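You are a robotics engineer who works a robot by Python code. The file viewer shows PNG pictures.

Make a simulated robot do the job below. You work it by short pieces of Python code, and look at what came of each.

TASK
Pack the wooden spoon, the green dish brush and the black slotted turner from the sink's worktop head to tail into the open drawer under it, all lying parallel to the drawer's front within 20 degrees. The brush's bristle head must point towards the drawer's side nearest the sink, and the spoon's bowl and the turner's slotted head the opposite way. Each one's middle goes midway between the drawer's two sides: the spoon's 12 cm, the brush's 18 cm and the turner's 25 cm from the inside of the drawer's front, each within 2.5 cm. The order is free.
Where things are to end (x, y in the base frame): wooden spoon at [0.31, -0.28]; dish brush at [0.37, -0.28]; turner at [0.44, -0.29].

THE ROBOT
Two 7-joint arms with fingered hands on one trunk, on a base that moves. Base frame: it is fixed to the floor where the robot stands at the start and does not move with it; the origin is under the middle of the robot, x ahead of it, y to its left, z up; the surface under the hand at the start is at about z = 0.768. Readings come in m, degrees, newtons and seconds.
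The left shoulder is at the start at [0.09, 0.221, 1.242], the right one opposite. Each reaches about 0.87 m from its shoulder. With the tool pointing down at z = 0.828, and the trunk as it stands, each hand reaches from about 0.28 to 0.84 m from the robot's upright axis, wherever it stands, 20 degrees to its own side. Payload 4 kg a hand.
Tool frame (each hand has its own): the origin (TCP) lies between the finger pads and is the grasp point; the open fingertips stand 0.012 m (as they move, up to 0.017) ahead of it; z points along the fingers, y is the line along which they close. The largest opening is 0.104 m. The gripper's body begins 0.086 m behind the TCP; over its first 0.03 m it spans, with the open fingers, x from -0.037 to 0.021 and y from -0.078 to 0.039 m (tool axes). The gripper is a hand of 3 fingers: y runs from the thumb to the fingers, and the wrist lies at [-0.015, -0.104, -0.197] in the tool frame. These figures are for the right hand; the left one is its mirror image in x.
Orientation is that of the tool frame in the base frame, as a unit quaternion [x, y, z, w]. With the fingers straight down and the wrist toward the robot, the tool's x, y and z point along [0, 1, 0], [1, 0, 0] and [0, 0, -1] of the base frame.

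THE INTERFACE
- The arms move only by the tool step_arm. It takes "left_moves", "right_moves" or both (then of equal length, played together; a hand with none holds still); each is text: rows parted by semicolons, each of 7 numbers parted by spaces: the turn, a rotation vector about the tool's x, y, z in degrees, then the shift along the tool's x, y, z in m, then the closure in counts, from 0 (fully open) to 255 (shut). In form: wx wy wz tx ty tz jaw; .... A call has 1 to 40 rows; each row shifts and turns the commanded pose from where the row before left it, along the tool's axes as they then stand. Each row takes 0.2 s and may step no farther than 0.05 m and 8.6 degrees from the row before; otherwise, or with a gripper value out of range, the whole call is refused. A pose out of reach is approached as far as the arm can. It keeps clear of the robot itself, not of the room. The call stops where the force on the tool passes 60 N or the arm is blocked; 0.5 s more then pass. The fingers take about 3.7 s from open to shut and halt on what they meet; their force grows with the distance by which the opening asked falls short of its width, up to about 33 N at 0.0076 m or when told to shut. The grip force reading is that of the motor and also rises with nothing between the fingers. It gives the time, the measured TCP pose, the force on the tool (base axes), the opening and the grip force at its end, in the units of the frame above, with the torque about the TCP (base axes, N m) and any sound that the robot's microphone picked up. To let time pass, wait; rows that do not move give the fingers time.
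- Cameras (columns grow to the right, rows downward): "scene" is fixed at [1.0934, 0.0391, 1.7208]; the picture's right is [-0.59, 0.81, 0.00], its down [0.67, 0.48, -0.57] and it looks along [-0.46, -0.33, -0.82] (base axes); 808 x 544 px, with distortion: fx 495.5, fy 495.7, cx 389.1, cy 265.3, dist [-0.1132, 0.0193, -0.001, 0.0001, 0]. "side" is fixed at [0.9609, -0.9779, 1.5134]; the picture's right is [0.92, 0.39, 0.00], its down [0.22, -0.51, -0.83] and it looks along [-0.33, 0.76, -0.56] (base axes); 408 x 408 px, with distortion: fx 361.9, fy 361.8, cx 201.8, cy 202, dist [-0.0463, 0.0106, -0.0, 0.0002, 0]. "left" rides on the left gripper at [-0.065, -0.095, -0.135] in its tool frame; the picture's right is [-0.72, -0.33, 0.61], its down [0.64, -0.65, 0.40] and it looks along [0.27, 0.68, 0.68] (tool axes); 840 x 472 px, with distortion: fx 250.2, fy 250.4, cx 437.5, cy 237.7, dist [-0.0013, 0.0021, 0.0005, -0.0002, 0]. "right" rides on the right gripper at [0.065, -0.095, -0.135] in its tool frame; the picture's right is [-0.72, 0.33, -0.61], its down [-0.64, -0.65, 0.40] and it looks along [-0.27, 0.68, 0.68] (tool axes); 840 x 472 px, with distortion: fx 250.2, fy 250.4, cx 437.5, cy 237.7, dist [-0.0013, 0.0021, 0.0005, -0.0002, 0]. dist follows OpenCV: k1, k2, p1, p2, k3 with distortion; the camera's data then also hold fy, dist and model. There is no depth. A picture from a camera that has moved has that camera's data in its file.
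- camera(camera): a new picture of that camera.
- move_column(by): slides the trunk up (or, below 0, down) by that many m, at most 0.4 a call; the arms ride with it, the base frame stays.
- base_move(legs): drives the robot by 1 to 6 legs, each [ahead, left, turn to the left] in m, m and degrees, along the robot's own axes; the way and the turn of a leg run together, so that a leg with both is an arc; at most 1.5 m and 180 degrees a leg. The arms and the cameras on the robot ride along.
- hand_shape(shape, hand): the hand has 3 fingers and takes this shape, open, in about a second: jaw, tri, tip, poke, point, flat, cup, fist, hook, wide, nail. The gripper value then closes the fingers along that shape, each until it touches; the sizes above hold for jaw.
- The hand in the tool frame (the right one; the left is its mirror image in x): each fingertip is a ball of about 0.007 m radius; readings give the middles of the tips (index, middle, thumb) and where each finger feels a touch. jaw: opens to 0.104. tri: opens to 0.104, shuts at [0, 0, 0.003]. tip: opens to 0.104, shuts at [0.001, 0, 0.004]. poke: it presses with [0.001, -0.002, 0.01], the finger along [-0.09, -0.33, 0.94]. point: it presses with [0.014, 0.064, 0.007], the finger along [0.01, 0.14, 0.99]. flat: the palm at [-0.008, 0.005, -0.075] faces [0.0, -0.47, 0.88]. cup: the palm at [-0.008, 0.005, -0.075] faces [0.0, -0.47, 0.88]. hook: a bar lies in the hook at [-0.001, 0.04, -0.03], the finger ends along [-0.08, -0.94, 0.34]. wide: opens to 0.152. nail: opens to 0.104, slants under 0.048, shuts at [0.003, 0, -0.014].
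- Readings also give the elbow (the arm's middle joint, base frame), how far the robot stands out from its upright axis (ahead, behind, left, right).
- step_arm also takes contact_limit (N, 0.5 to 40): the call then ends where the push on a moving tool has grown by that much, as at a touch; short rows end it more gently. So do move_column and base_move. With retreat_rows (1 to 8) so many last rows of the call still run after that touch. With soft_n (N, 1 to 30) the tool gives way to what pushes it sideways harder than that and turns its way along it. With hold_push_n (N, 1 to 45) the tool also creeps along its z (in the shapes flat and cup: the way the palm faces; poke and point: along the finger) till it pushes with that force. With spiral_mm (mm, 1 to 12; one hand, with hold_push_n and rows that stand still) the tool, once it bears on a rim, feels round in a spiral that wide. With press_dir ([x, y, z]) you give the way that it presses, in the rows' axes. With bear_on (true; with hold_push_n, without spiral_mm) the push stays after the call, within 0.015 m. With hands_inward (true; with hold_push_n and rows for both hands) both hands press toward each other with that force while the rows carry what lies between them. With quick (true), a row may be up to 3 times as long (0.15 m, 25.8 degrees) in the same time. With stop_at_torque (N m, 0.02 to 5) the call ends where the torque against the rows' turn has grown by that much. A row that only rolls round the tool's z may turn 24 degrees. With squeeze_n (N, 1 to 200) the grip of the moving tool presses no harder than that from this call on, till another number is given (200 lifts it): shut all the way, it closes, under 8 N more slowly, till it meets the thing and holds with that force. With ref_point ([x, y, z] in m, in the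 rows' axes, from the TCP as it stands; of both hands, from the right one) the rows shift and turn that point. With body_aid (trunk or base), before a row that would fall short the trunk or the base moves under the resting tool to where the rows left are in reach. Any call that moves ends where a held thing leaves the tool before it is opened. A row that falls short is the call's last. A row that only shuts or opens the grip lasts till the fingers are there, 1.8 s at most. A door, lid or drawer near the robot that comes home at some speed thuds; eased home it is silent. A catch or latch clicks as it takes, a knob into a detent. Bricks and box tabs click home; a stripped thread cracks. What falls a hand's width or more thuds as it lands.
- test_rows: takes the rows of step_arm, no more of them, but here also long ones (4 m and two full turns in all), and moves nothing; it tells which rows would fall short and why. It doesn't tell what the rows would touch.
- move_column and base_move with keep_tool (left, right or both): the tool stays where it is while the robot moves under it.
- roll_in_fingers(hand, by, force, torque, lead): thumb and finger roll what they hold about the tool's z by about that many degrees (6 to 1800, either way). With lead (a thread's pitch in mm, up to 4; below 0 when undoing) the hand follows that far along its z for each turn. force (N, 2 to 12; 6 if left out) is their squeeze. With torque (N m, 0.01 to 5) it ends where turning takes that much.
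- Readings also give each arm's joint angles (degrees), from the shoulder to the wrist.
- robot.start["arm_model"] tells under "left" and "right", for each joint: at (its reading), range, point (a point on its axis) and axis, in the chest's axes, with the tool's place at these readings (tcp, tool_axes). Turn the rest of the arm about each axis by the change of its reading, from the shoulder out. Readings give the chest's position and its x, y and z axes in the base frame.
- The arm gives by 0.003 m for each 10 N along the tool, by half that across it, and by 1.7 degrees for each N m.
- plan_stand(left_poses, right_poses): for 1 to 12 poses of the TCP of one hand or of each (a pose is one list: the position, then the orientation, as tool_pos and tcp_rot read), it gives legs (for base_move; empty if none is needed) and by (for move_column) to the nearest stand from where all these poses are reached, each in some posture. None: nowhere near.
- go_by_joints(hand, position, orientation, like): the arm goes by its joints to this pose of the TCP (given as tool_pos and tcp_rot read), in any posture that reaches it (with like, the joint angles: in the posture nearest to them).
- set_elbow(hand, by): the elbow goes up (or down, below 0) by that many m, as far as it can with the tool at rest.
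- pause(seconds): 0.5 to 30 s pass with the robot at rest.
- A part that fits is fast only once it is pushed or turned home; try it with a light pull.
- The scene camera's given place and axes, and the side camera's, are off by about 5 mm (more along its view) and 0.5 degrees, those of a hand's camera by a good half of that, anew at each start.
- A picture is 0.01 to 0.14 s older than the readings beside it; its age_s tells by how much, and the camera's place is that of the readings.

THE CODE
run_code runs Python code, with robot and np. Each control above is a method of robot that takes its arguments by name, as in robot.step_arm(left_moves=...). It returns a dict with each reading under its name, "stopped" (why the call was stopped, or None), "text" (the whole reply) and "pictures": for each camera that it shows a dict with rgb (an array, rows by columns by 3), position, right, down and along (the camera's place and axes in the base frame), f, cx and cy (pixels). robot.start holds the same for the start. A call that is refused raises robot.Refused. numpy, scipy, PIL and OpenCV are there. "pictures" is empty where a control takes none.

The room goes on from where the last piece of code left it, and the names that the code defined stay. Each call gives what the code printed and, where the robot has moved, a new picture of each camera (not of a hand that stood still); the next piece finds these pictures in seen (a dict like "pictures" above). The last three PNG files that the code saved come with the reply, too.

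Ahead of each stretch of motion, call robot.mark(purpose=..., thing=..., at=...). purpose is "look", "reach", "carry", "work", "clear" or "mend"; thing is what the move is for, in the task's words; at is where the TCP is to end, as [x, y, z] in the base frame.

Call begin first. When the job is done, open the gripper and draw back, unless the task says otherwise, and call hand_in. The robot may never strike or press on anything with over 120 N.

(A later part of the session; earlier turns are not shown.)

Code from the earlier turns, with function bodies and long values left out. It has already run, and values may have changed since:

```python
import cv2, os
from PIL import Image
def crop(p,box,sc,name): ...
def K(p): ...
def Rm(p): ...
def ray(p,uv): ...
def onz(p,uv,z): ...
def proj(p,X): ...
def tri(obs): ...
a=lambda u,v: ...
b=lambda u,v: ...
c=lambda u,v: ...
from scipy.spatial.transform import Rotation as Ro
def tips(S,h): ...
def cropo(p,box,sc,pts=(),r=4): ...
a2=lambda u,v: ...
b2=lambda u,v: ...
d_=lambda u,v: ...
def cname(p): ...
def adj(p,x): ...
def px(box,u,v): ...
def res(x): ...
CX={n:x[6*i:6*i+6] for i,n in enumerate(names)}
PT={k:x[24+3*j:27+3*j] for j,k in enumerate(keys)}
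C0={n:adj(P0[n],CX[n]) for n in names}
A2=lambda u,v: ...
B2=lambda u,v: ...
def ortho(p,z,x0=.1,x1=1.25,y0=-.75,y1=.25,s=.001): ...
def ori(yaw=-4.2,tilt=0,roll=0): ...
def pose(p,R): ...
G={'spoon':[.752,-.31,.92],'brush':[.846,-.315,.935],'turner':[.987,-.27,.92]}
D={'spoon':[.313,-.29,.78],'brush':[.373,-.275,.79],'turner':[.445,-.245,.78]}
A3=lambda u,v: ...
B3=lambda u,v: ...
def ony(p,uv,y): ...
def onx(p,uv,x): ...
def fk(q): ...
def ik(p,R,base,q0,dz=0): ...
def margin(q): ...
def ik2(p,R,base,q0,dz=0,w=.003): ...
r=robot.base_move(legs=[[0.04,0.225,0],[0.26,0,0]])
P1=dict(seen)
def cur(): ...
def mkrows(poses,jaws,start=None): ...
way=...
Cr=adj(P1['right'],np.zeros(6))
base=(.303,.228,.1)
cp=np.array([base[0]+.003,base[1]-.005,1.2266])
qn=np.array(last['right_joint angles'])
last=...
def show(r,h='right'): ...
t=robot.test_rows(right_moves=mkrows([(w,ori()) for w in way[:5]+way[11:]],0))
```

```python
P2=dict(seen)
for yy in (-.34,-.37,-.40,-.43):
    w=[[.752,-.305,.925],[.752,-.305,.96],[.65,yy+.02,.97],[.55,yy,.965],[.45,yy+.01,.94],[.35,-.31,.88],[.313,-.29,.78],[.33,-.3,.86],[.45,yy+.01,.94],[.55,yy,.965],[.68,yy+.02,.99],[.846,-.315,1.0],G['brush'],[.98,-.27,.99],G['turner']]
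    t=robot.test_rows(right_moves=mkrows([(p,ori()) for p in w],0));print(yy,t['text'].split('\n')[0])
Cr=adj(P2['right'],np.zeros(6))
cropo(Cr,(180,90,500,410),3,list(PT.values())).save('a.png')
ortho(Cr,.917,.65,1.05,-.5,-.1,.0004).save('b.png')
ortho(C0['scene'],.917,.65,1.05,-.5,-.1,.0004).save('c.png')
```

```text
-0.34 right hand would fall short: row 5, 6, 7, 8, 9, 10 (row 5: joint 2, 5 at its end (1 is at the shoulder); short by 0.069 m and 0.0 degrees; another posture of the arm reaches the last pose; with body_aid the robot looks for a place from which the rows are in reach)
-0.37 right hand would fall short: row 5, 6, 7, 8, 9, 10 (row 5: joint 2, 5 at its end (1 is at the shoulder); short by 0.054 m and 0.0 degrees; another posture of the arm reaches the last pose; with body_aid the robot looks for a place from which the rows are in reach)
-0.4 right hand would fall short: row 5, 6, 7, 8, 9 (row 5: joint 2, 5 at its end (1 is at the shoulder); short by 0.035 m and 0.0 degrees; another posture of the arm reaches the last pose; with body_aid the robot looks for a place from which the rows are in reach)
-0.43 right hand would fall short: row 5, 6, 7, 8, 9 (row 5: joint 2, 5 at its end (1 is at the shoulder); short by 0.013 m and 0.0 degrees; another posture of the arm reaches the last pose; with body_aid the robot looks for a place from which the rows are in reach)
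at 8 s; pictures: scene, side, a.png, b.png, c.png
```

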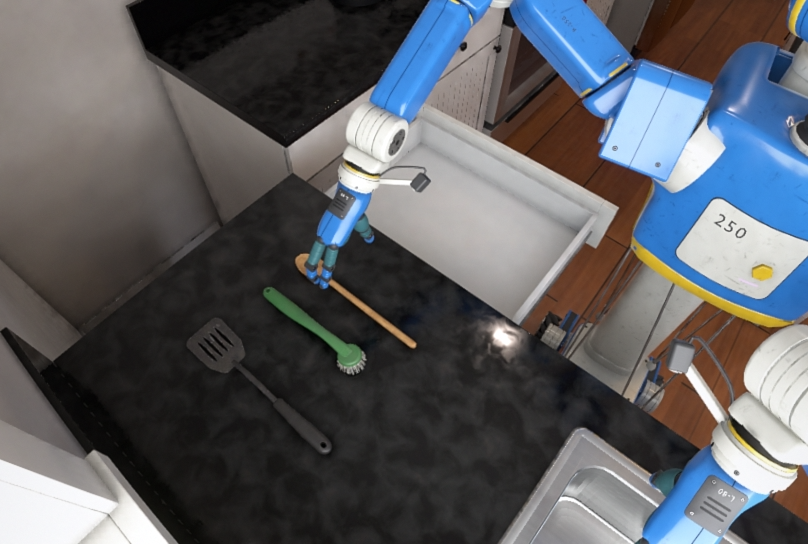

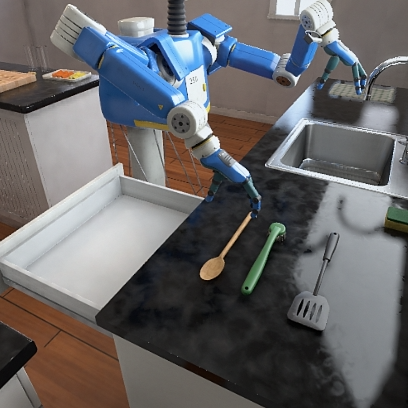

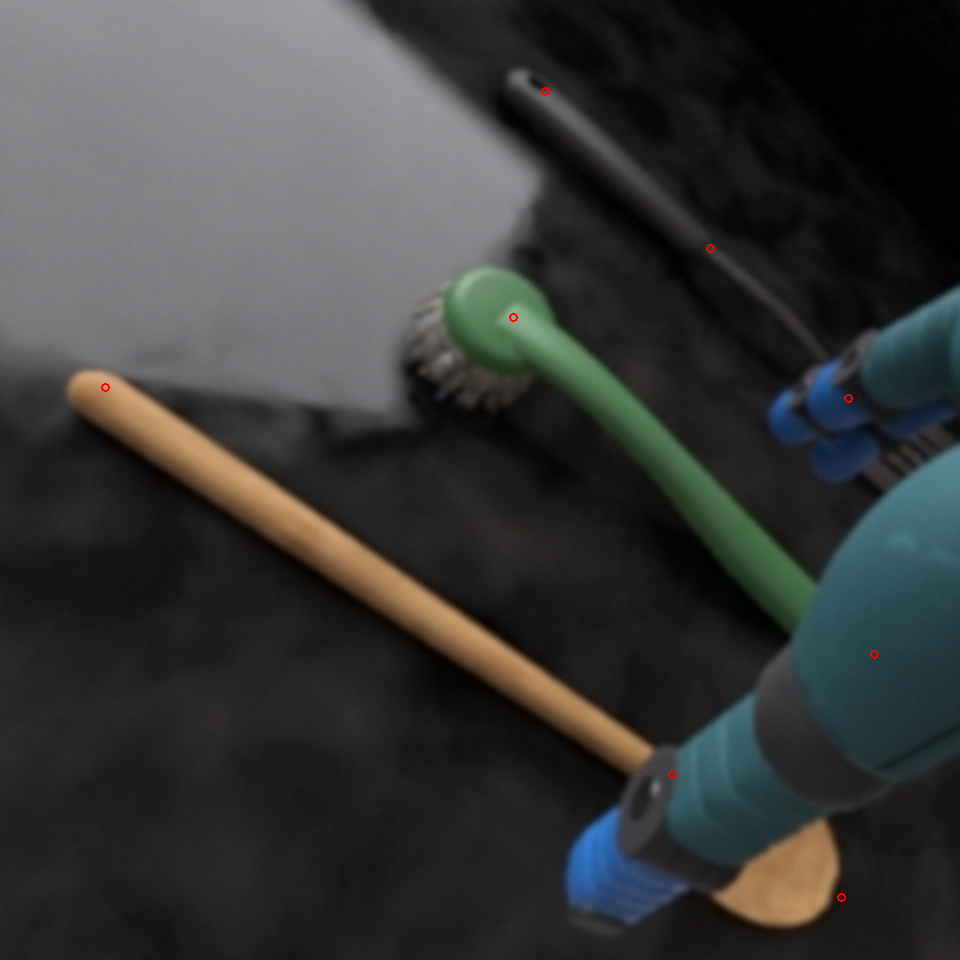

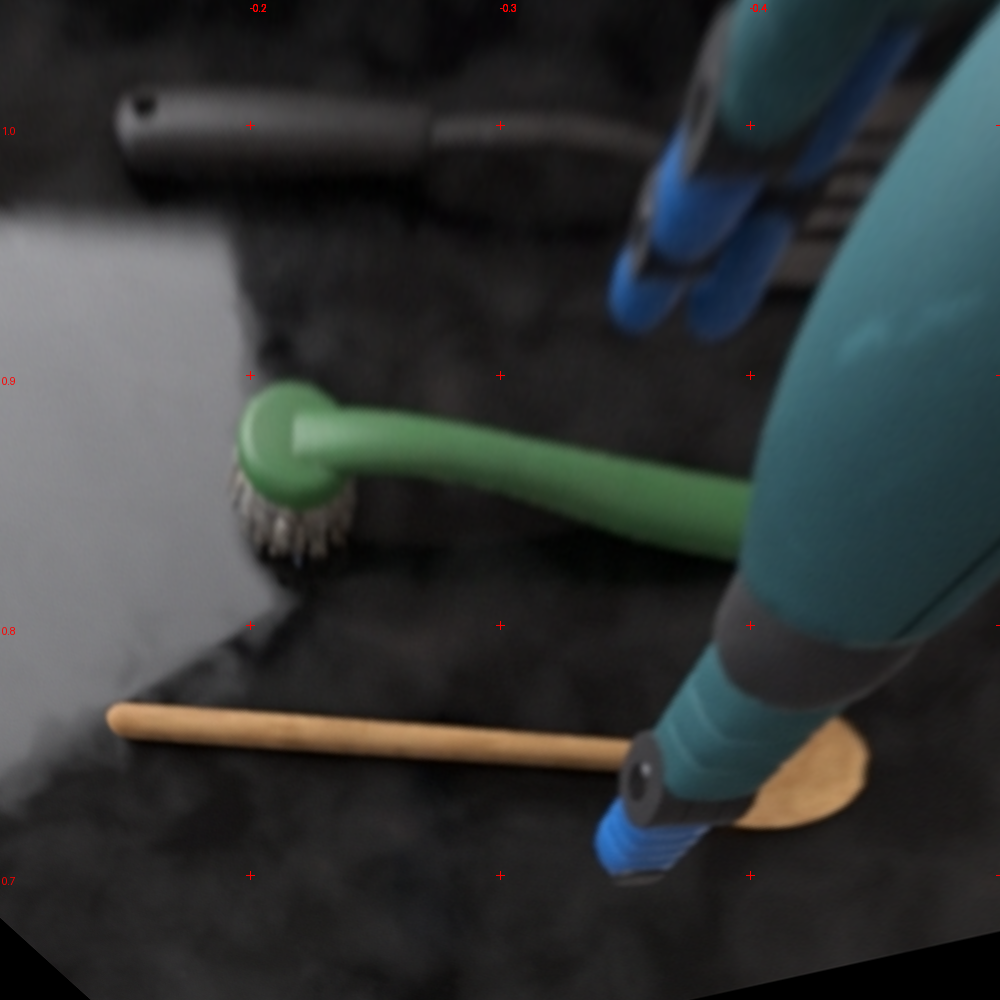

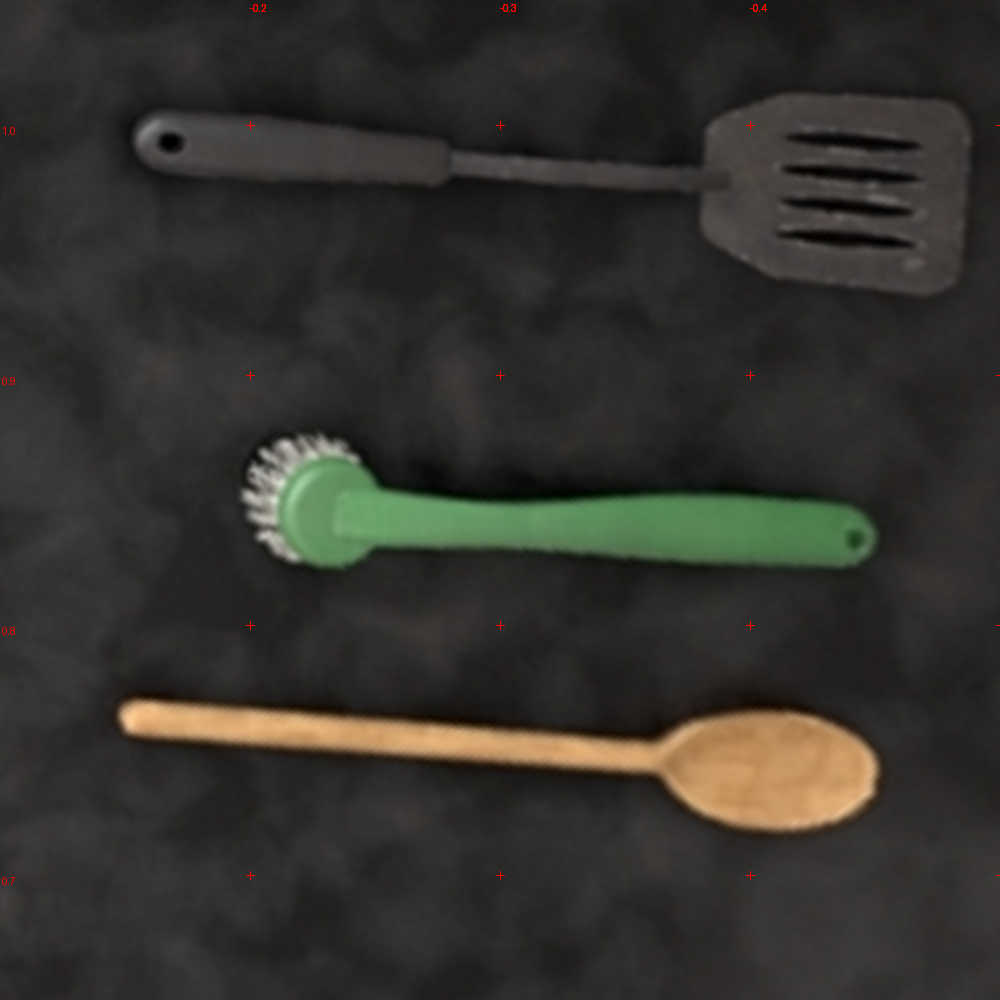

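```python
def route(k):
    g=np.array(G[k]);d=np.array(D[k]);h=g[2]+.05
    return [g+[0,0,.05],g,g+[0,0,.04],[.62,(g[1]+d[1])/2,h],[.52,d[1],h-.005],[d[0]+.02,d[1],.87],d,[d[0]+.01,d[1],.85],[.52,d[1],.96]]
for dz in (0,.06,.09,.12,.15,.18):
    for seq in (['spoon','brush'],['spoon','turner']):
        w=sum([route(k) for k in seq],[])
        t=robot.test_rows(right_moves=mkrows([(np.array(p)-[0,0,dz],ori()) for p in w],0));print(dz,seq,t['text'].split('\n')[0][:170])
```

```text
0 ['spoon', 'brush'] right hand would fall short: row 5, 6, 7, 8, 9, 11, 14, 15, 16, 17, 18 (row 5: joint 2, 5 at its end (1 is at the shoulder); short by 0.017 m and 0.0 degrees; another pos
0 ['spoon', 'turner'] right hand would fall short: row 5, 6, 7, 8, 9, 10, 11, 12, 13 (row 5: joint 2, 5 at its end (1 is at the shoulder); short by 0.017 m and 0.0 degrees; another posture of 
0.06 ['spoon', 'brush'] right hand would fall short: row 10, 11, 12 (row 10: joint 1, 5 at its end (1 is at the shoulder); short by 0.025 m and 0.0 degrees; another posture of the arm reaches th
0.06 ['spoon', 'turner'] right hand would fall short: row 10, 11, 12, 13 (row 10: joint 1 at its end (1 is at the shoulder); short by 0.169 m and 0.0 degrees; another posture of the arm reaches t
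0.09 ['spoon', 'brush'] every row is in reach
0.09 ['spoon', 'turner'] every row is in reach
0.12 ['spoon', 'brush'] every row is in reach
0.12 ['spoon', 'turner'] every row is in reach
0.15 ['spoon', 'brush'] every row is in reach
0.15 ['spoon', 'turner'] every row is in reach
0.18 ['spoon', 'brush'] every row is in reach
0.18 ['spoon', 'turner'] every row is in reach
at 8 s; pictures: scene, side
```

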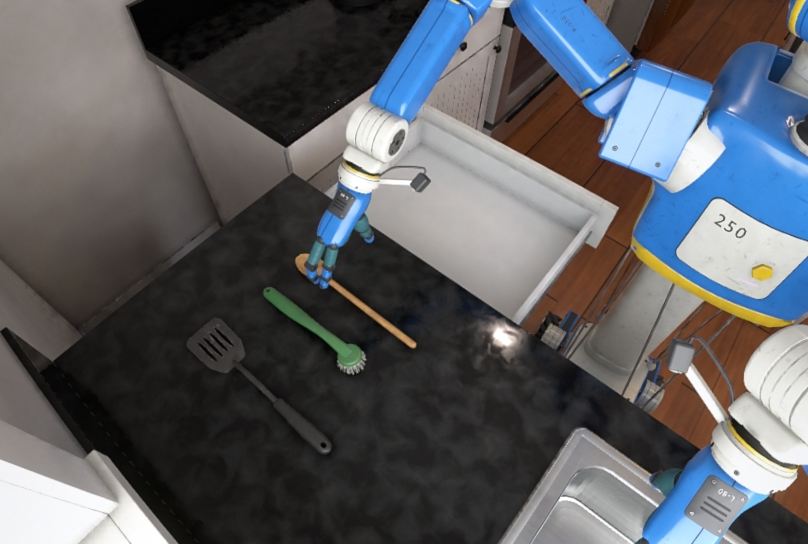

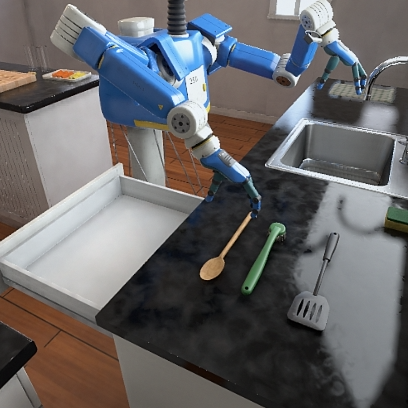

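```python
from scipy.interpolate import PchipInterpolator
from scipy.spatial.transform import Slerp
def path(pts,R1,n,ease=True):
    p0,R0=cur();P=np.array([p0]+[np.array(p,float) for p in pts])
    s=np.r_[0,np.cumsum(np.linalg.norm(np.diff(P,axis=0),axis=1))];f=PchipInterpolator(s/s[-1],P)
    u=np.arange(1,n+1)/n
    if ease: u=.35*u+.65*(3*u**2-2*u**3)
    u=np.clip(u,0,1);sl=Slerp([0,1],Ro.concatenate([R0,R1]))
    return [(f(v),sl(v)) for v in u]
def go(pts,R1,n,jaw,ease=True,**kw):
    global last
    last=robot.step_arm(right_moves=mkrows(path(pts,R1,n,ease),jaw),**kw);return last
robot.mark(purpose='reach',thing='wooden spoon',at=[.7515,-.303,.923])
last=robot.move_column(by=.13,keep_tool='right');show(last)
go([[.7515,-.303,.943]],ori(-4.0),12,170);show(last);print(tips(last,'right'))
```

```text
stopped None
t: 10.7
right_tool_pos: [0.7515, -0.3052, 1.039]
right_tcp_rot: [0.734, 0.679, 0.001, -0.001]
right_ft_force: [0.2, 0.4, -0.2]
right_ft_torque: [-0.01, 0.01, -0.02]
right_opening: 0.1037
right_finger_force: 0.1
right_shape: jaw
right_fingertips: [[0.0051, 0.0577, 0.0033], [-0.0111, 0.0589, 0.004], [0.0008, -0.059, 0.0021]]
right_joint angles: [20.9, 109.8, -59.9, 108.1, 71.9, -13.3, 36.3]
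right_elbow: [0.4014, -0.3066, 1.4502]
trunk travel left (down, up): [-0.772, 0.168]
chest position: [0.3089, 0.2222, 1.3557]
stopped None
t: 13.4
right_tool_pos: [0.7522, -0.3043, 0.9431]
right_tcp_rot: [0.73, 0.683, 0.0, 0.0]
right_ft_force: [-0.3, 0.7, -0.2]
right_ft_torque: [0.02, 0.01, -0.01]
right_opening: 0.0354
right_finger_force: 0.1
right_shape: jaw
right_fingertips: [[0.0057, 0.0239, 0.0036], [-0.0105, 0.0236, 0.0039], [-0.0007, -0.026, 0.0032]]
right_joint angles: [12.2, 95.1, -55.8, 98.9, 46.8, -12.4, 52.0]
right_elbow: [0.4148, -0.3192, 1.3677]
right joints allow a turn about the tool's z of: [170.0, 0.0]
trunk travel left (down, up): [-0.772, 0.168]
chest position: [0.3091, 0.2221, 1.3557]
[[ 0.7764 -0.3002  0.9395]
 [ 0.7751 -0.3163  0.9392]
 [ 0.7262 -0.3033  0.9399]]
at 13 s; pictures: scene, right, left, side
```

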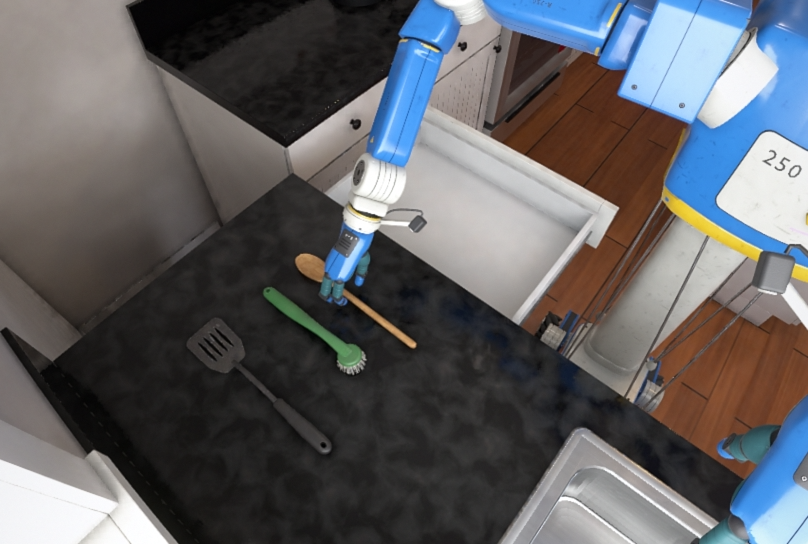

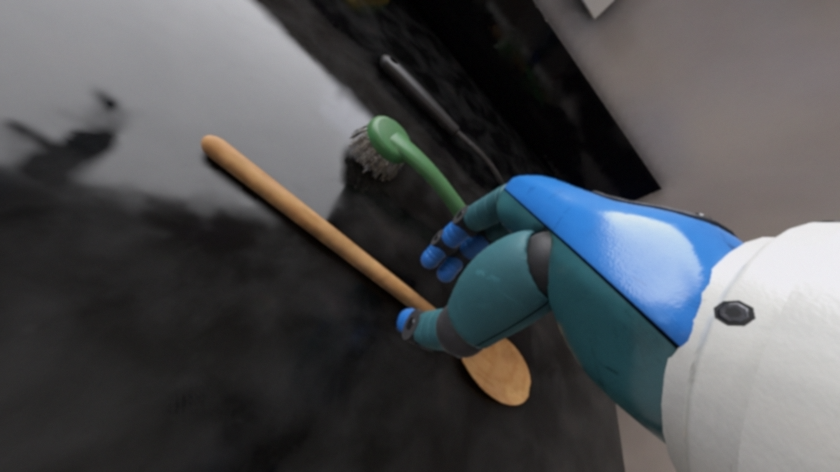

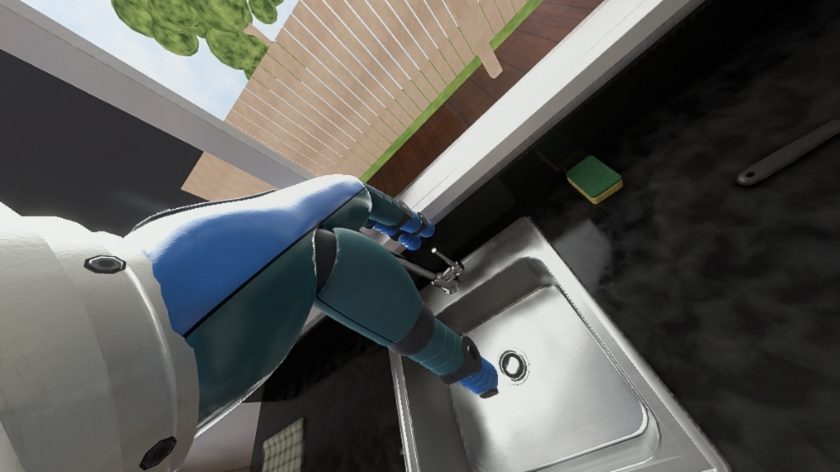

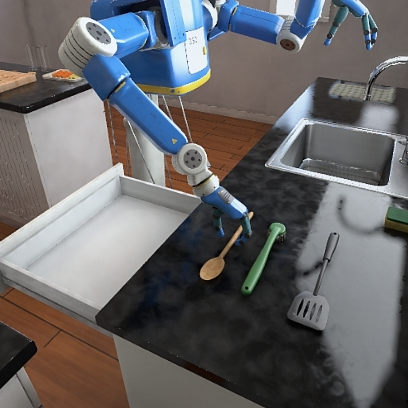

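```python
P3=dict(seen)
go([[.7527,-.3043,.914]],ori(-4.0),10,170,ease=False,contact_limit=3);show(last);print(tips(last,'right'))
```

```text
stopped stopped in row 10 (right hand): the force on the tool changed by as much as was asked; the commanded pose now lies on the row's line, as far along as the tool got
t: 15.8
right_tool_pos: [0.7537, -0.3038, 0.9221]
right_tcp_rot: [0.73, 0.683, 0.0, 0.0]
right_ft_force: [0.4, 0.1, 0.2]
right_ft_torque: [0.02, 0.01, 0.01]
right_opening: 0.0354
right_finger_force: 0.1
right_shape: jaw
right_fingertips: [[0.0057, 0.0239, 0.0036], [-0.0105, 0.0236, 0.0039], [-0.0007, -0.026, 0.0032]]
right_joint angles: [10.9, 91.6, -54.9, 96.3, 44.3, -12.3, 52.3]
right_elbow: [0.4157, -0.3176, 1.3469]
right joints allow a turn about the tool's z of: [170.0, 0.0]
trunk travel left (down, up): [-0.772, 0.168]
chest position: [0.3092, 0.222, 1.3556]
stopped in row 10 (right hand): the force on the tool changed by as much as was asked; the commanded pose now lies on the row's line, as far along as the tool got
[[ 0.7779 -0.2997  0.9185]
 [ 0.7766 -0.3158  0.9182]
 [ 0.7277 -0.3028  0.9189]]
at 16 s; pictures: scene, right, side
```

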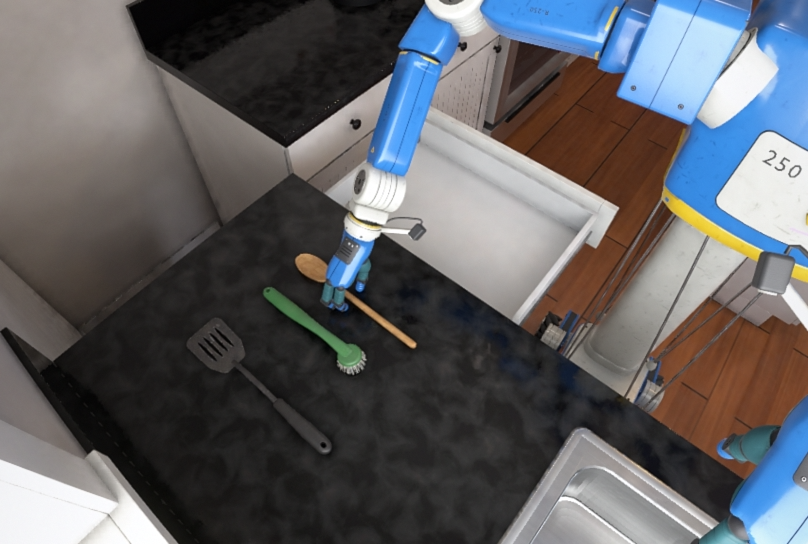

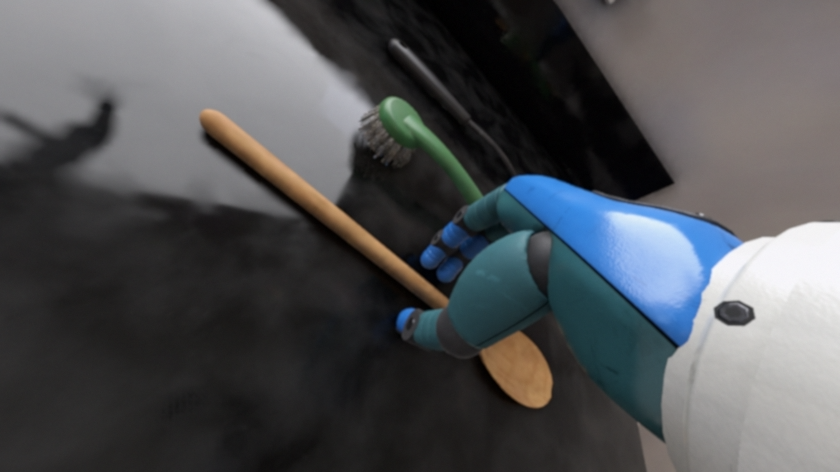

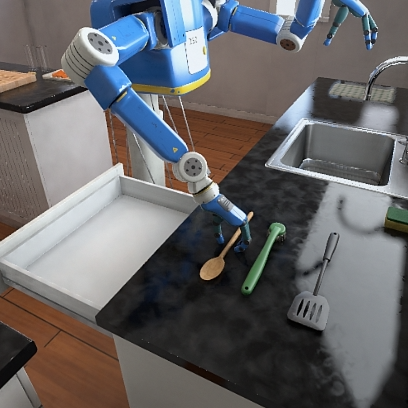

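```python
P4=dict(seen)
last=robot.step_arm(right_moves='0 0 0 0 0 0 255; 0 0 0 0 0 0 255',squeeze_n=15);show(last);print(tips(last,'right'))
```

```text
stopped None
t: 18.0
right_tool_pos: [0.7536, -0.3037, 0.9223]
right_tcp_rot: [0.73, 0.684, 0.0, 0.002]
right_ft_force: [-0.2, -0.1, 1.4]
right_mean force: [0.24, 0.08, 0.74]
right_ft_torque: [0.0, 0.06, 0.01]
right_opening: 0.0054
right_finger_force: 15.2
right_shape: jaw
right_fingertips: [[0.0065, 0.0079, 0.0045], [-0.0108, 0.0073, 0.0041], [-0.0004, -0.0132, 0.004]]
right_touch: [[0.0055, 0.0024, 0.004], [-0.0113, 0.0024, 0.0046], [-0.0002, -0.0088, 0.0043]]
right_joint angles: [10.9, 91.7, -54.9, 96.3, 44.3, -12.3, 52.2]
right_elbow: [0.4163, -0.3175, 1.3491]
right joints allow a turn about the tool's z of: [170.0, 0.0]
trunk travel left (down, up): [-0.772, 0.168]
chest position: [0.3088, 0.2226, 1.3557]
[[ 0.7619 -0.2977  0.9178]
 [ 0.7602 -0.315   0.9183]
 [ 0.7404 -0.3033  0.9183]]
at 18 s; pictures: scene, right, side
```

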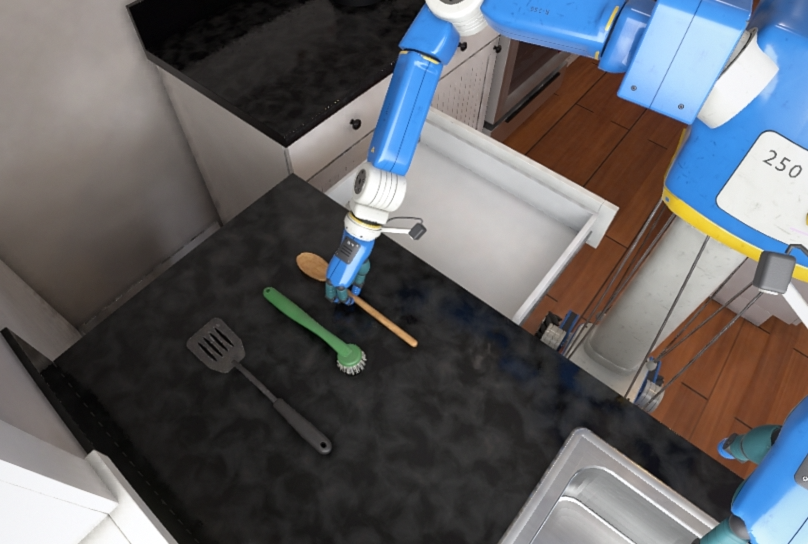

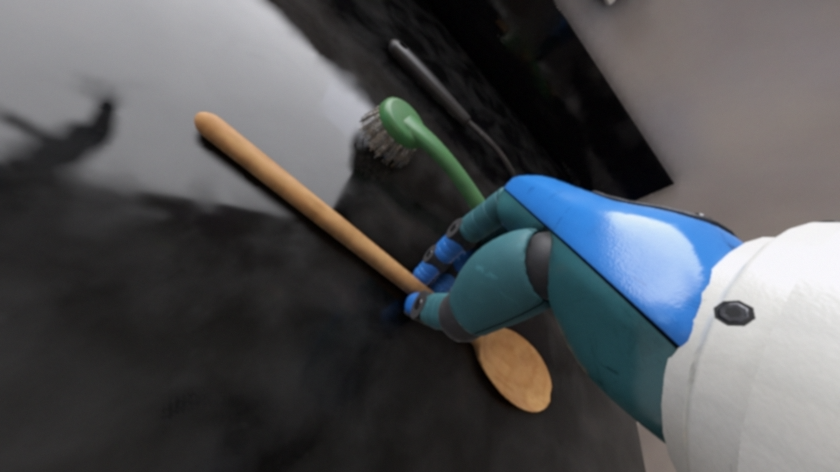

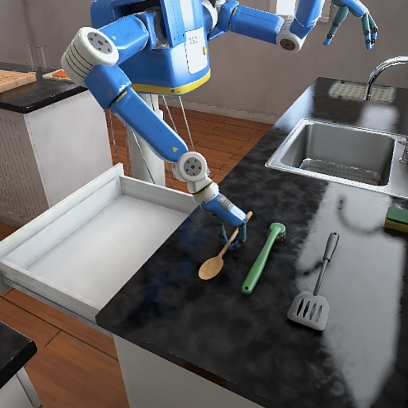

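```python
P5=dict(seen)
robot.mark(purpose='carry',thing='wooden spoon',at=[.3155,-.287,.780])
go([[.752,-.3037,.945],[.735,-.303,.972]],ori(-4.0),6,255);show(last)
cp_=[[.62,-.298,.975],[.52,-.294,.965],[.37,-.289,.895],[.3155,-.287,.805]]
print(robot.test_rows(right_moves=mkrows(path(cp_,ori(-4.2),18),255))['text'])
```

```text
stopped None
t: 20.1
right_tool_pos: [0.7351, -0.3022, 0.9712]
right_tcp_rot: [0.733, 0.68, -0.001, 0.0]
right_ft_force: [0.5, 0.9, -0.1]
right_ft_torque: [0.0, -0.02, 0.01]
right_opening: 0.0054
right_finger_force: 15.3
right_shape: jaw
right_fingertips: [[0.0053, 0.0077, 0.0049], [-0.0108, 0.0065, 0.0035], [0.001, -0.0132, 0.003]]
right_touch: [[0.005, 0.0031, 0.004], [-0.0104, 0.0023, 0.0044], [0.0002, -0.0076, 0.0053]]
right_joint angles: [6.8, 101.6, -51.5, 104.9, 43.3, -11.7, 59.0]
right_elbow: [0.4033, -0.318, 1.4009]
right joints allow a turn about the tool's z of: [160.0, 0.0]
trunk travel left (down, up): [-0.772, 0.168]
chest position: [0.309, 0.2221, 1.3557]
every row is in reach
right fingertips at the last pose, as now bent (base frame): [[0.323, -0.283, 0.802], [0.321, -0.299, 0.802], [0.302, -0.286, 0.803]]
at 20 s; pictures: scene, right, side
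```

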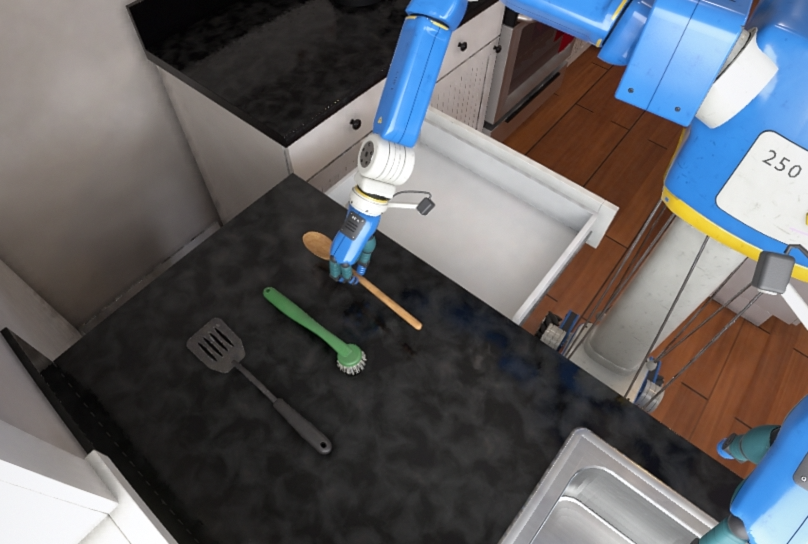

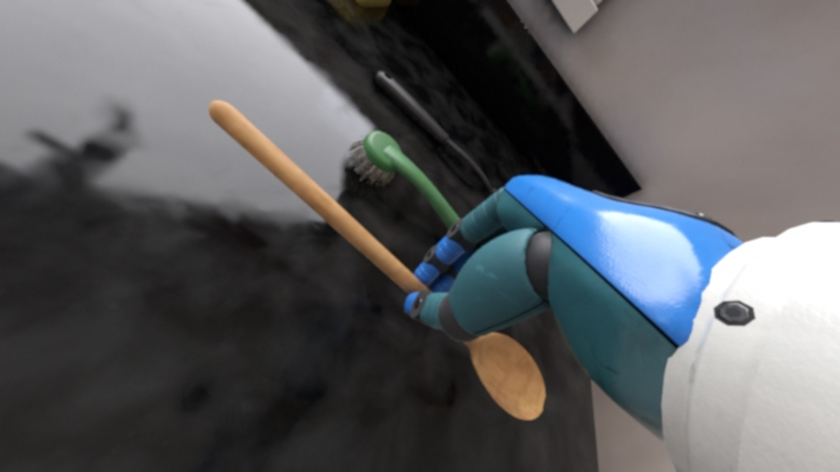

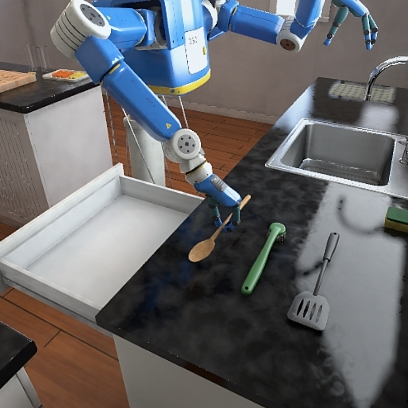

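```python
P6=dict(seen)
cp_=[[.62,-.298,.978],[.52,-.294,.968],[.37,-.289,.90],[.3155,-.287,.812]]
go(cp_,ori(-4.2),18,255);show(last)
```

```text
stopped None
t: 25.0
right_tool_pos: [0.3152, -0.2867, 0.8151]
right_tcp_rot: [0.733, 0.68, 0.0, 0.0]
right_ft_force: [-0.5, -0.1, 0.5]
right_ft_torque: [-0.02, 0.0, -0.02]
right_opening: 0.0043
right_finger_force: 14.8
right_shape: jaw
right_fingertips: [[0.0056, 0.0077, 0.0032], [-0.0108, 0.0065, 0.0035], [-0.0003, -0.0131, 0.0031]]
right_touch: [[0.0055, 0.0035, 0.0057], [-0.0107, 0.0008, 0.0052], [-0.0001, -0.009, 0.0059]]
right_joint angles: [-12.5, 85.8, -101.3, 94.1, -84.4, -60.7, 171.1]
right_elbow: [0.3358, -0.3149, 1.3122]
right joints allow a turn about the tool's z of: [210.0, -120.0]
trunk travel left (down, up): [-0.772, 0.168]
chest position: [0.3073, 0.2228, 1.3564]
at 25 s; pictures: scene, right, side
```

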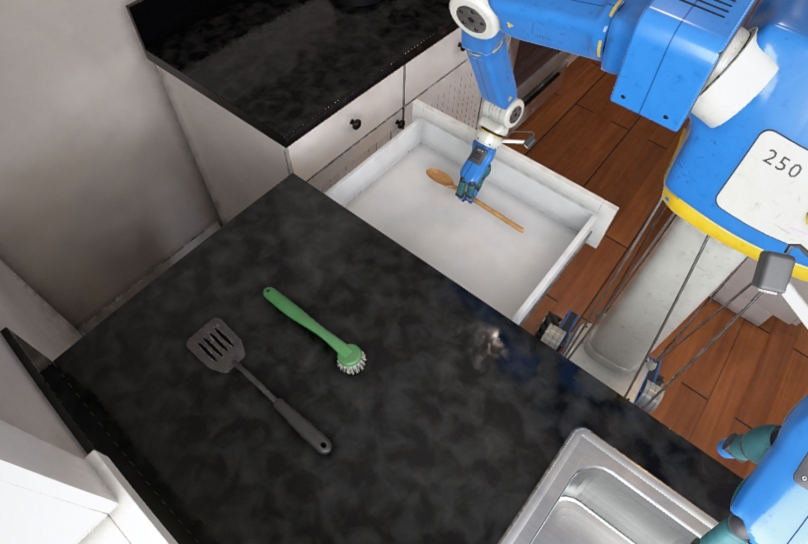

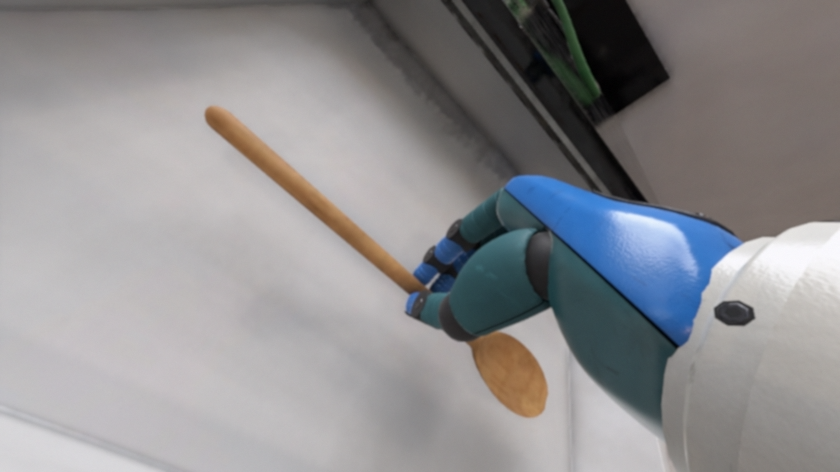

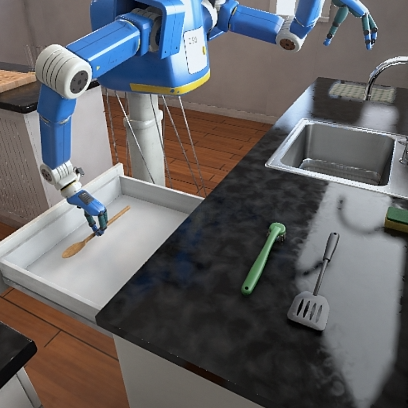

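```python
P7=dict(seen)
t=robot.test_rows(right_moves=mkrows(path([[.3155,-.287,.772]],ori(-4.2),9,False),255))['text'];print(t)
if t.startswith('every'):
    go([[.3155,-.287,.772]],ori(-4.2),9,255,ease=False,contact_limit=3);show(last);print(tips(last,'right'))
```

```text
every row is in reach
right fingertips at the last pose, as now bent (base frame): [[0.323, -0.282, 0.766], [0.321, -0.299, 0.766], [0.302, -0.287, 0.767]]
stopped stopped in row 9 (right hand): the force on the tool changed by as much as was asked; the commanded pose now lies on the row's line, as far along as the tool got
t: 27.3
right_tool_pos: [0.3167, -0.2882, 0.7802]
right_tcp_rot: [0.733, 0.68, 0.0, -0.001]
right_ft_force: [-0.1, 1.2, 2.0]
right_ft_torque: [0.04, -0.01, 0.01]
right_opening: 0.0043
right_finger_force: 14.5
right_shape: jaw
right_fingertips: [[0.006, 0.0065, 0.0033], [-0.0118, 0.0066, 0.0048], [-0.0003, -0.0131, 0.0031]]
right_touch: [[0.0061, 0.0031, 0.0052], [-0.0117, 0.0014, 0.0047], [0.0001, -0.009, 0.0048]]
right_joint angles: [-21.4, 80.7, -87.4, 87.6, -88.1, -54.8, 172.0]
right_elbow: [0.3047, -0.3067, 1.2857]
right joints allow a turn about the tool's z of: [230.0, -120.0]
trunk travel left (down, up): [-0.772, 0.168]
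chest position: [0.3084, 0.2219, 1.3544]
stopped in row 9 (right hand): the force on the tool changed by as much as was asked; the commanded pose now lies on the row's line, as far along as the tool got
[[ 0.3236 -0.2827  0.7769]
 [ 0.3224 -0.3005  0.7754]
 [ 0.3036 -0.2875  0.7771]]
at 27 s; pictures: scene, right, side
```

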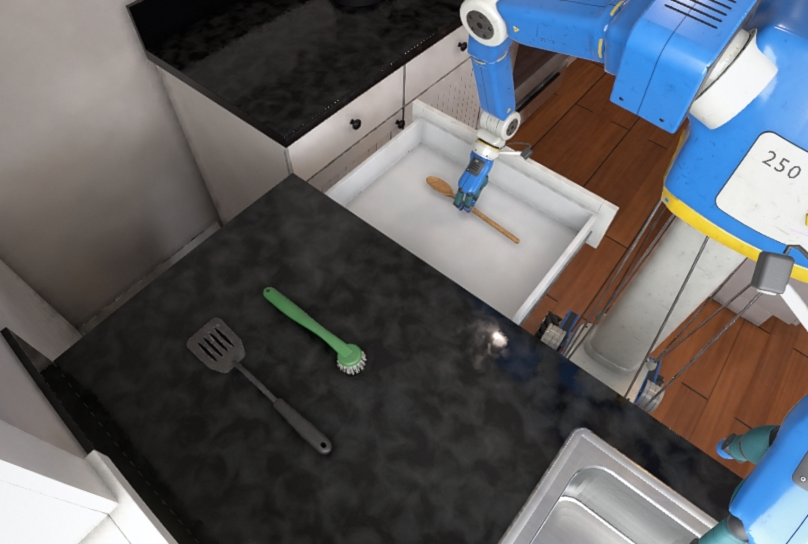

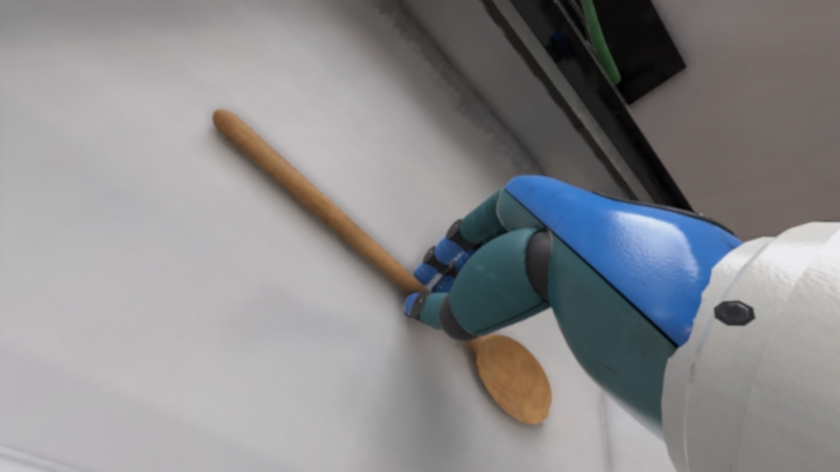

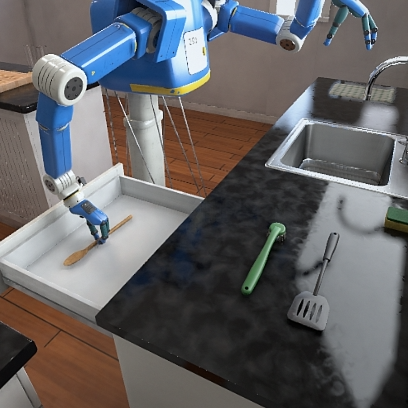

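```python
P8=dict(seen)
def greenmask(p):
    im=p['rgb'].astype(float);return (im[...,1]-np.maximum(im[...,0],im[...,2]))
views=[C0['scene'],C0['side'],C0['left'],P1['right'],P2['right'],P3['right'],P4['right'],P6['right']]
W=Image.new('RGB',(1500,500))
for i,y in enumerate((-.28,-.30,-.32)):
    xs=np.arange(.82,.87,.0001);zs=np.arange(.96,.91,-.0001);X,Z=np.meshgrid(xs,zs);acc=np.zeros(X.shape)
    for p in views:
        uv=proj(p,np.c_[X.ravel(),np.full(X.size,y),Z.ravel()]).reshape(*X.shape,2).astype(np.float32)
        m=cv2.remap(greenmask(p).astype(np.float32),uv[...,0],uv[...,1],cv2.INTER_LINEAR);acc+=m>.4*m.max()
    W.paste(Image.fromarray(((acc/len(views))**3*255).astype(np.uint8)),(500*i,0))
    m=acc>=acc.max();print(y,acc.max(),X[m].mean(),Z[m].mean(),np.ptp(X[m]),np.ptp(Z[m]))
W.save('a.png')
for roll in (0,5,9):
    R=ori(-4.2,0,roll)
    w=[([.319,-.288,.83],ori()),([.38,-.29,.90],ori()),([.52,-.3,.97],ori(-4.2,0,roll/2)),([.75,-.31,1.0],R),([.846,-.315,.975],R),([.846,-.315,.94],R),([.83,-.315,.99],R),([.62,-.3,1.0],R),([.52,-.29,.99],R),([.41,-.28,.91],R),([.375,-.278,.795],R)]
    print(roll,robot.test_rows(right_moves=mkrows(w,170))['text'])
```

```text
-0.28 8.0 0.8497022675614211 0.9428034581664699 0.017499999999998073 0.019999999999997797
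-0.3 8.0 0.8479846623351021 0.9391396337861807 0.01769999999999805 0.020999999999997687
-0.32 6.0 0.8466802150973997 0.9352795353084443 0.018099999999998007 0.027399999999996982
0 every row is in reach
right fingertips at the last pose, as now bent (base frame): [[0.38, -0.272, 0.791], [0.378, -0.29, 0.791], [0.36, -0.276, 0.792]]
5 right hand would fall short: row 3, 4, 10 (row 3: joint 3, 7 at its end (1 is at the shoulder); short by 0.049 m and 2.0 degrees; another posture of the arm reaches the last pose; with body_aid the robot looks for a place from which the rows are in reach)
right fingertips at the last pose, as now bent (base frame): [[0.38, -0.271, 0.791], [0.378, -0.289, 0.789], [0.36, -0.276, 0.791]]
9 right hand would fall short: row 3, 4, 5 (row 3: joint 7 at its end (1 is at the shoulder); short by 0.099 m and 3.0 degrees; another posture of the arm reaches the last pose; with body_aid the robot looks for a place from which the rows are in reach)
right fingertips at the last pose, as now bent (base frame): [[0.38, -0.271, 0.792], [0.378, -0.289, 0.789], [0.36, -0.276, 0.792]]
at 27 s; pictures: scene, side, a.png
```

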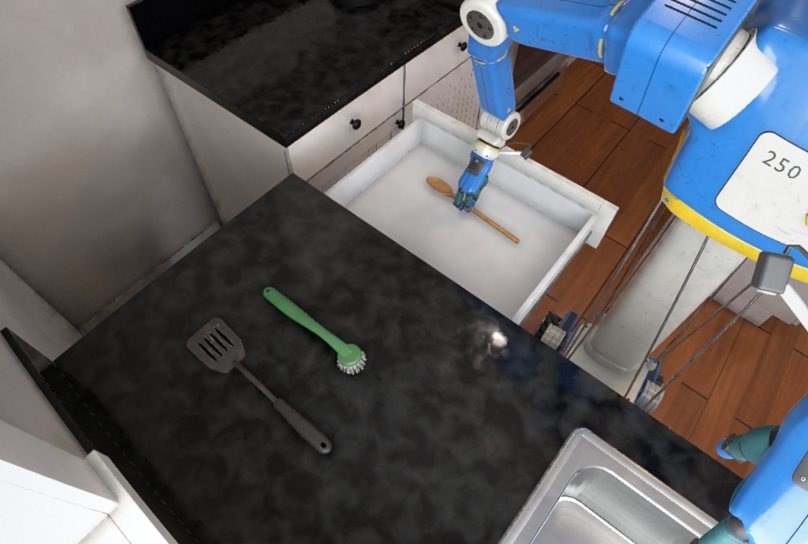

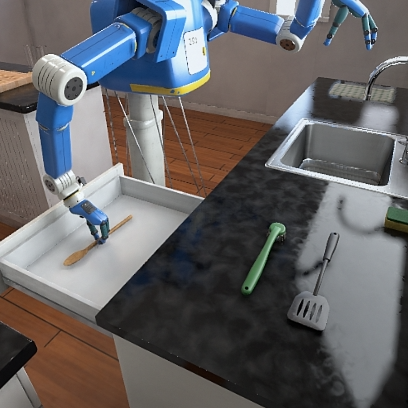

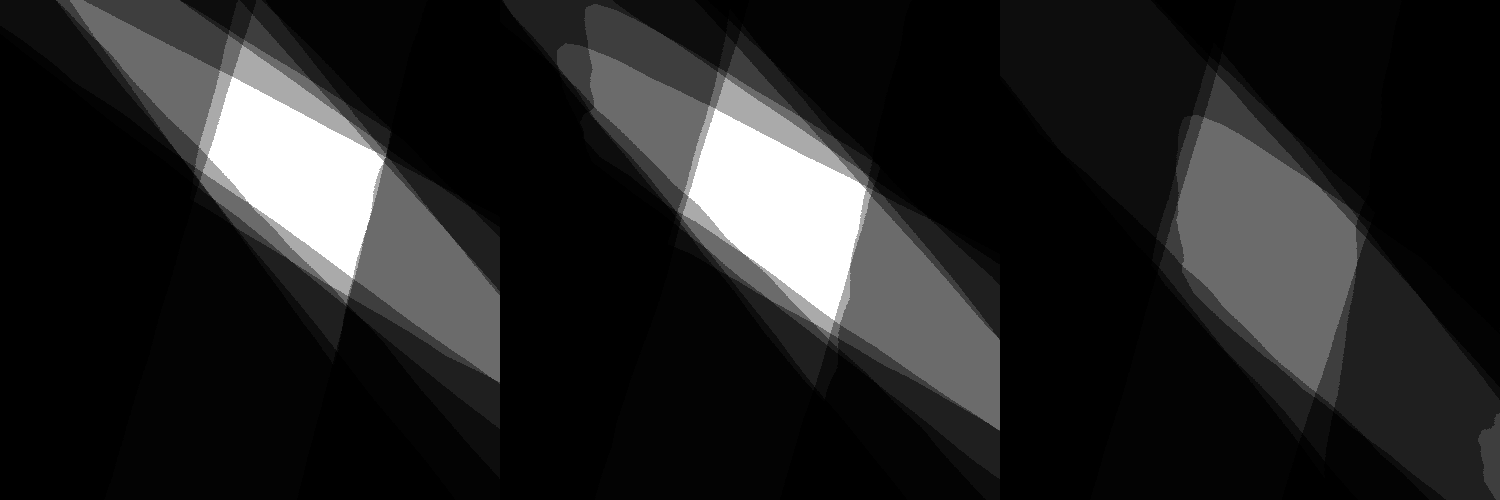

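```python
robot.mark(purpose='clear',thing='wooden spoon',at=[.32,-.288,.825])
last=robot.step_arm(right_moves='0 0 0 0 0 0 165; 0 0 0 0 0 -0.006 165; 0 0 0 0 0 -0.016 165; 0 0 0 0 0.004 -0.024 165');show(last)
pp=[[.39,-.291,.905],[.52,-.298,.972],[.72,-.309,1.0],[.82,-.314,.995],[.849,-.315,.972]]
t=robot.test_rows(right_moves=mkrows(path(pp,ori(-4.2),19),155))['text'];print(t)
if t.startswith('every'):
    robot.mark(purpose='reach',thing='green dish brush',at=[.849,-.315,.938])
    go(pp,ori(-4.2),19,155);show(last)
```

```text
stopped None
t: 29.6
right_tool_pos: [0.3205, -0.288, 0.8252]
right_tcp_rot: [0.732, 0.681, 0.001, -0.001]
right_ft_force: [-0.4, -0.1, -0.5]
right_ft_torque: [0.0, 0.01, 0.02]
right_opening: 0.0357
right_finger_force: 0.1
right_shape: jaw
right_fingertips: [[0.0055, 0.0256, 0.0043], [-0.0113, 0.0259, 0.0045], [0.0, -0.0272, 0.0039]]
right_joint angles: [-23.0, 88.6, -87.2, 96.7, -87.7, -56.0, 170.5]
right_elbow: [0.3185, -0.3152, 1.3276]
right joints allow a turn about the tool's z of: [210.0, -110.0]
trunk travel left (down, up): [-0.772, 0.168]
chest position: [0.3079, 0.222, 1.3545]
every row is in reach
right fingertips at the last pose, as now bent (base frame): [[0.874, -0.309, 0.968], [0.872, -0.326, 0.968], [0.82, -0.311, 0.969]]
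stopped None
t: 36.6
right_tool_pos: [0.8498, -0.3156, 0.9719]
right_tcp_rot: [0.732, 0.681, 0.0, -0.002]
right_ft_force: [-0.8, 0.4, 0.1]
right_ft_torque: [0.02, -0.02, 0.0]
right_opening: 0.0393
right_finger_force: 0.1
right_shape: jaw
right_fingertips: [[0.0054, 0.0276, 0.0036], [-0.0116, 0.0275, 0.0041], [0.0003, -0.0283, 0.0036]]
right_joint angles: [39.3, 88.3, -73.1, 84.5, 82.4, -18.5, 19.6]
right_elbow: [0.4763, -0.3081, 1.3567]
right joints allow a turn about the tool's z of: [0.0, 0.0]
trunk travel left (down, up): [-0.772, 0.168]
chest position: [0.3096, 0.2226, 1.3551]
at 37 s; pictures: scene, right, side
```

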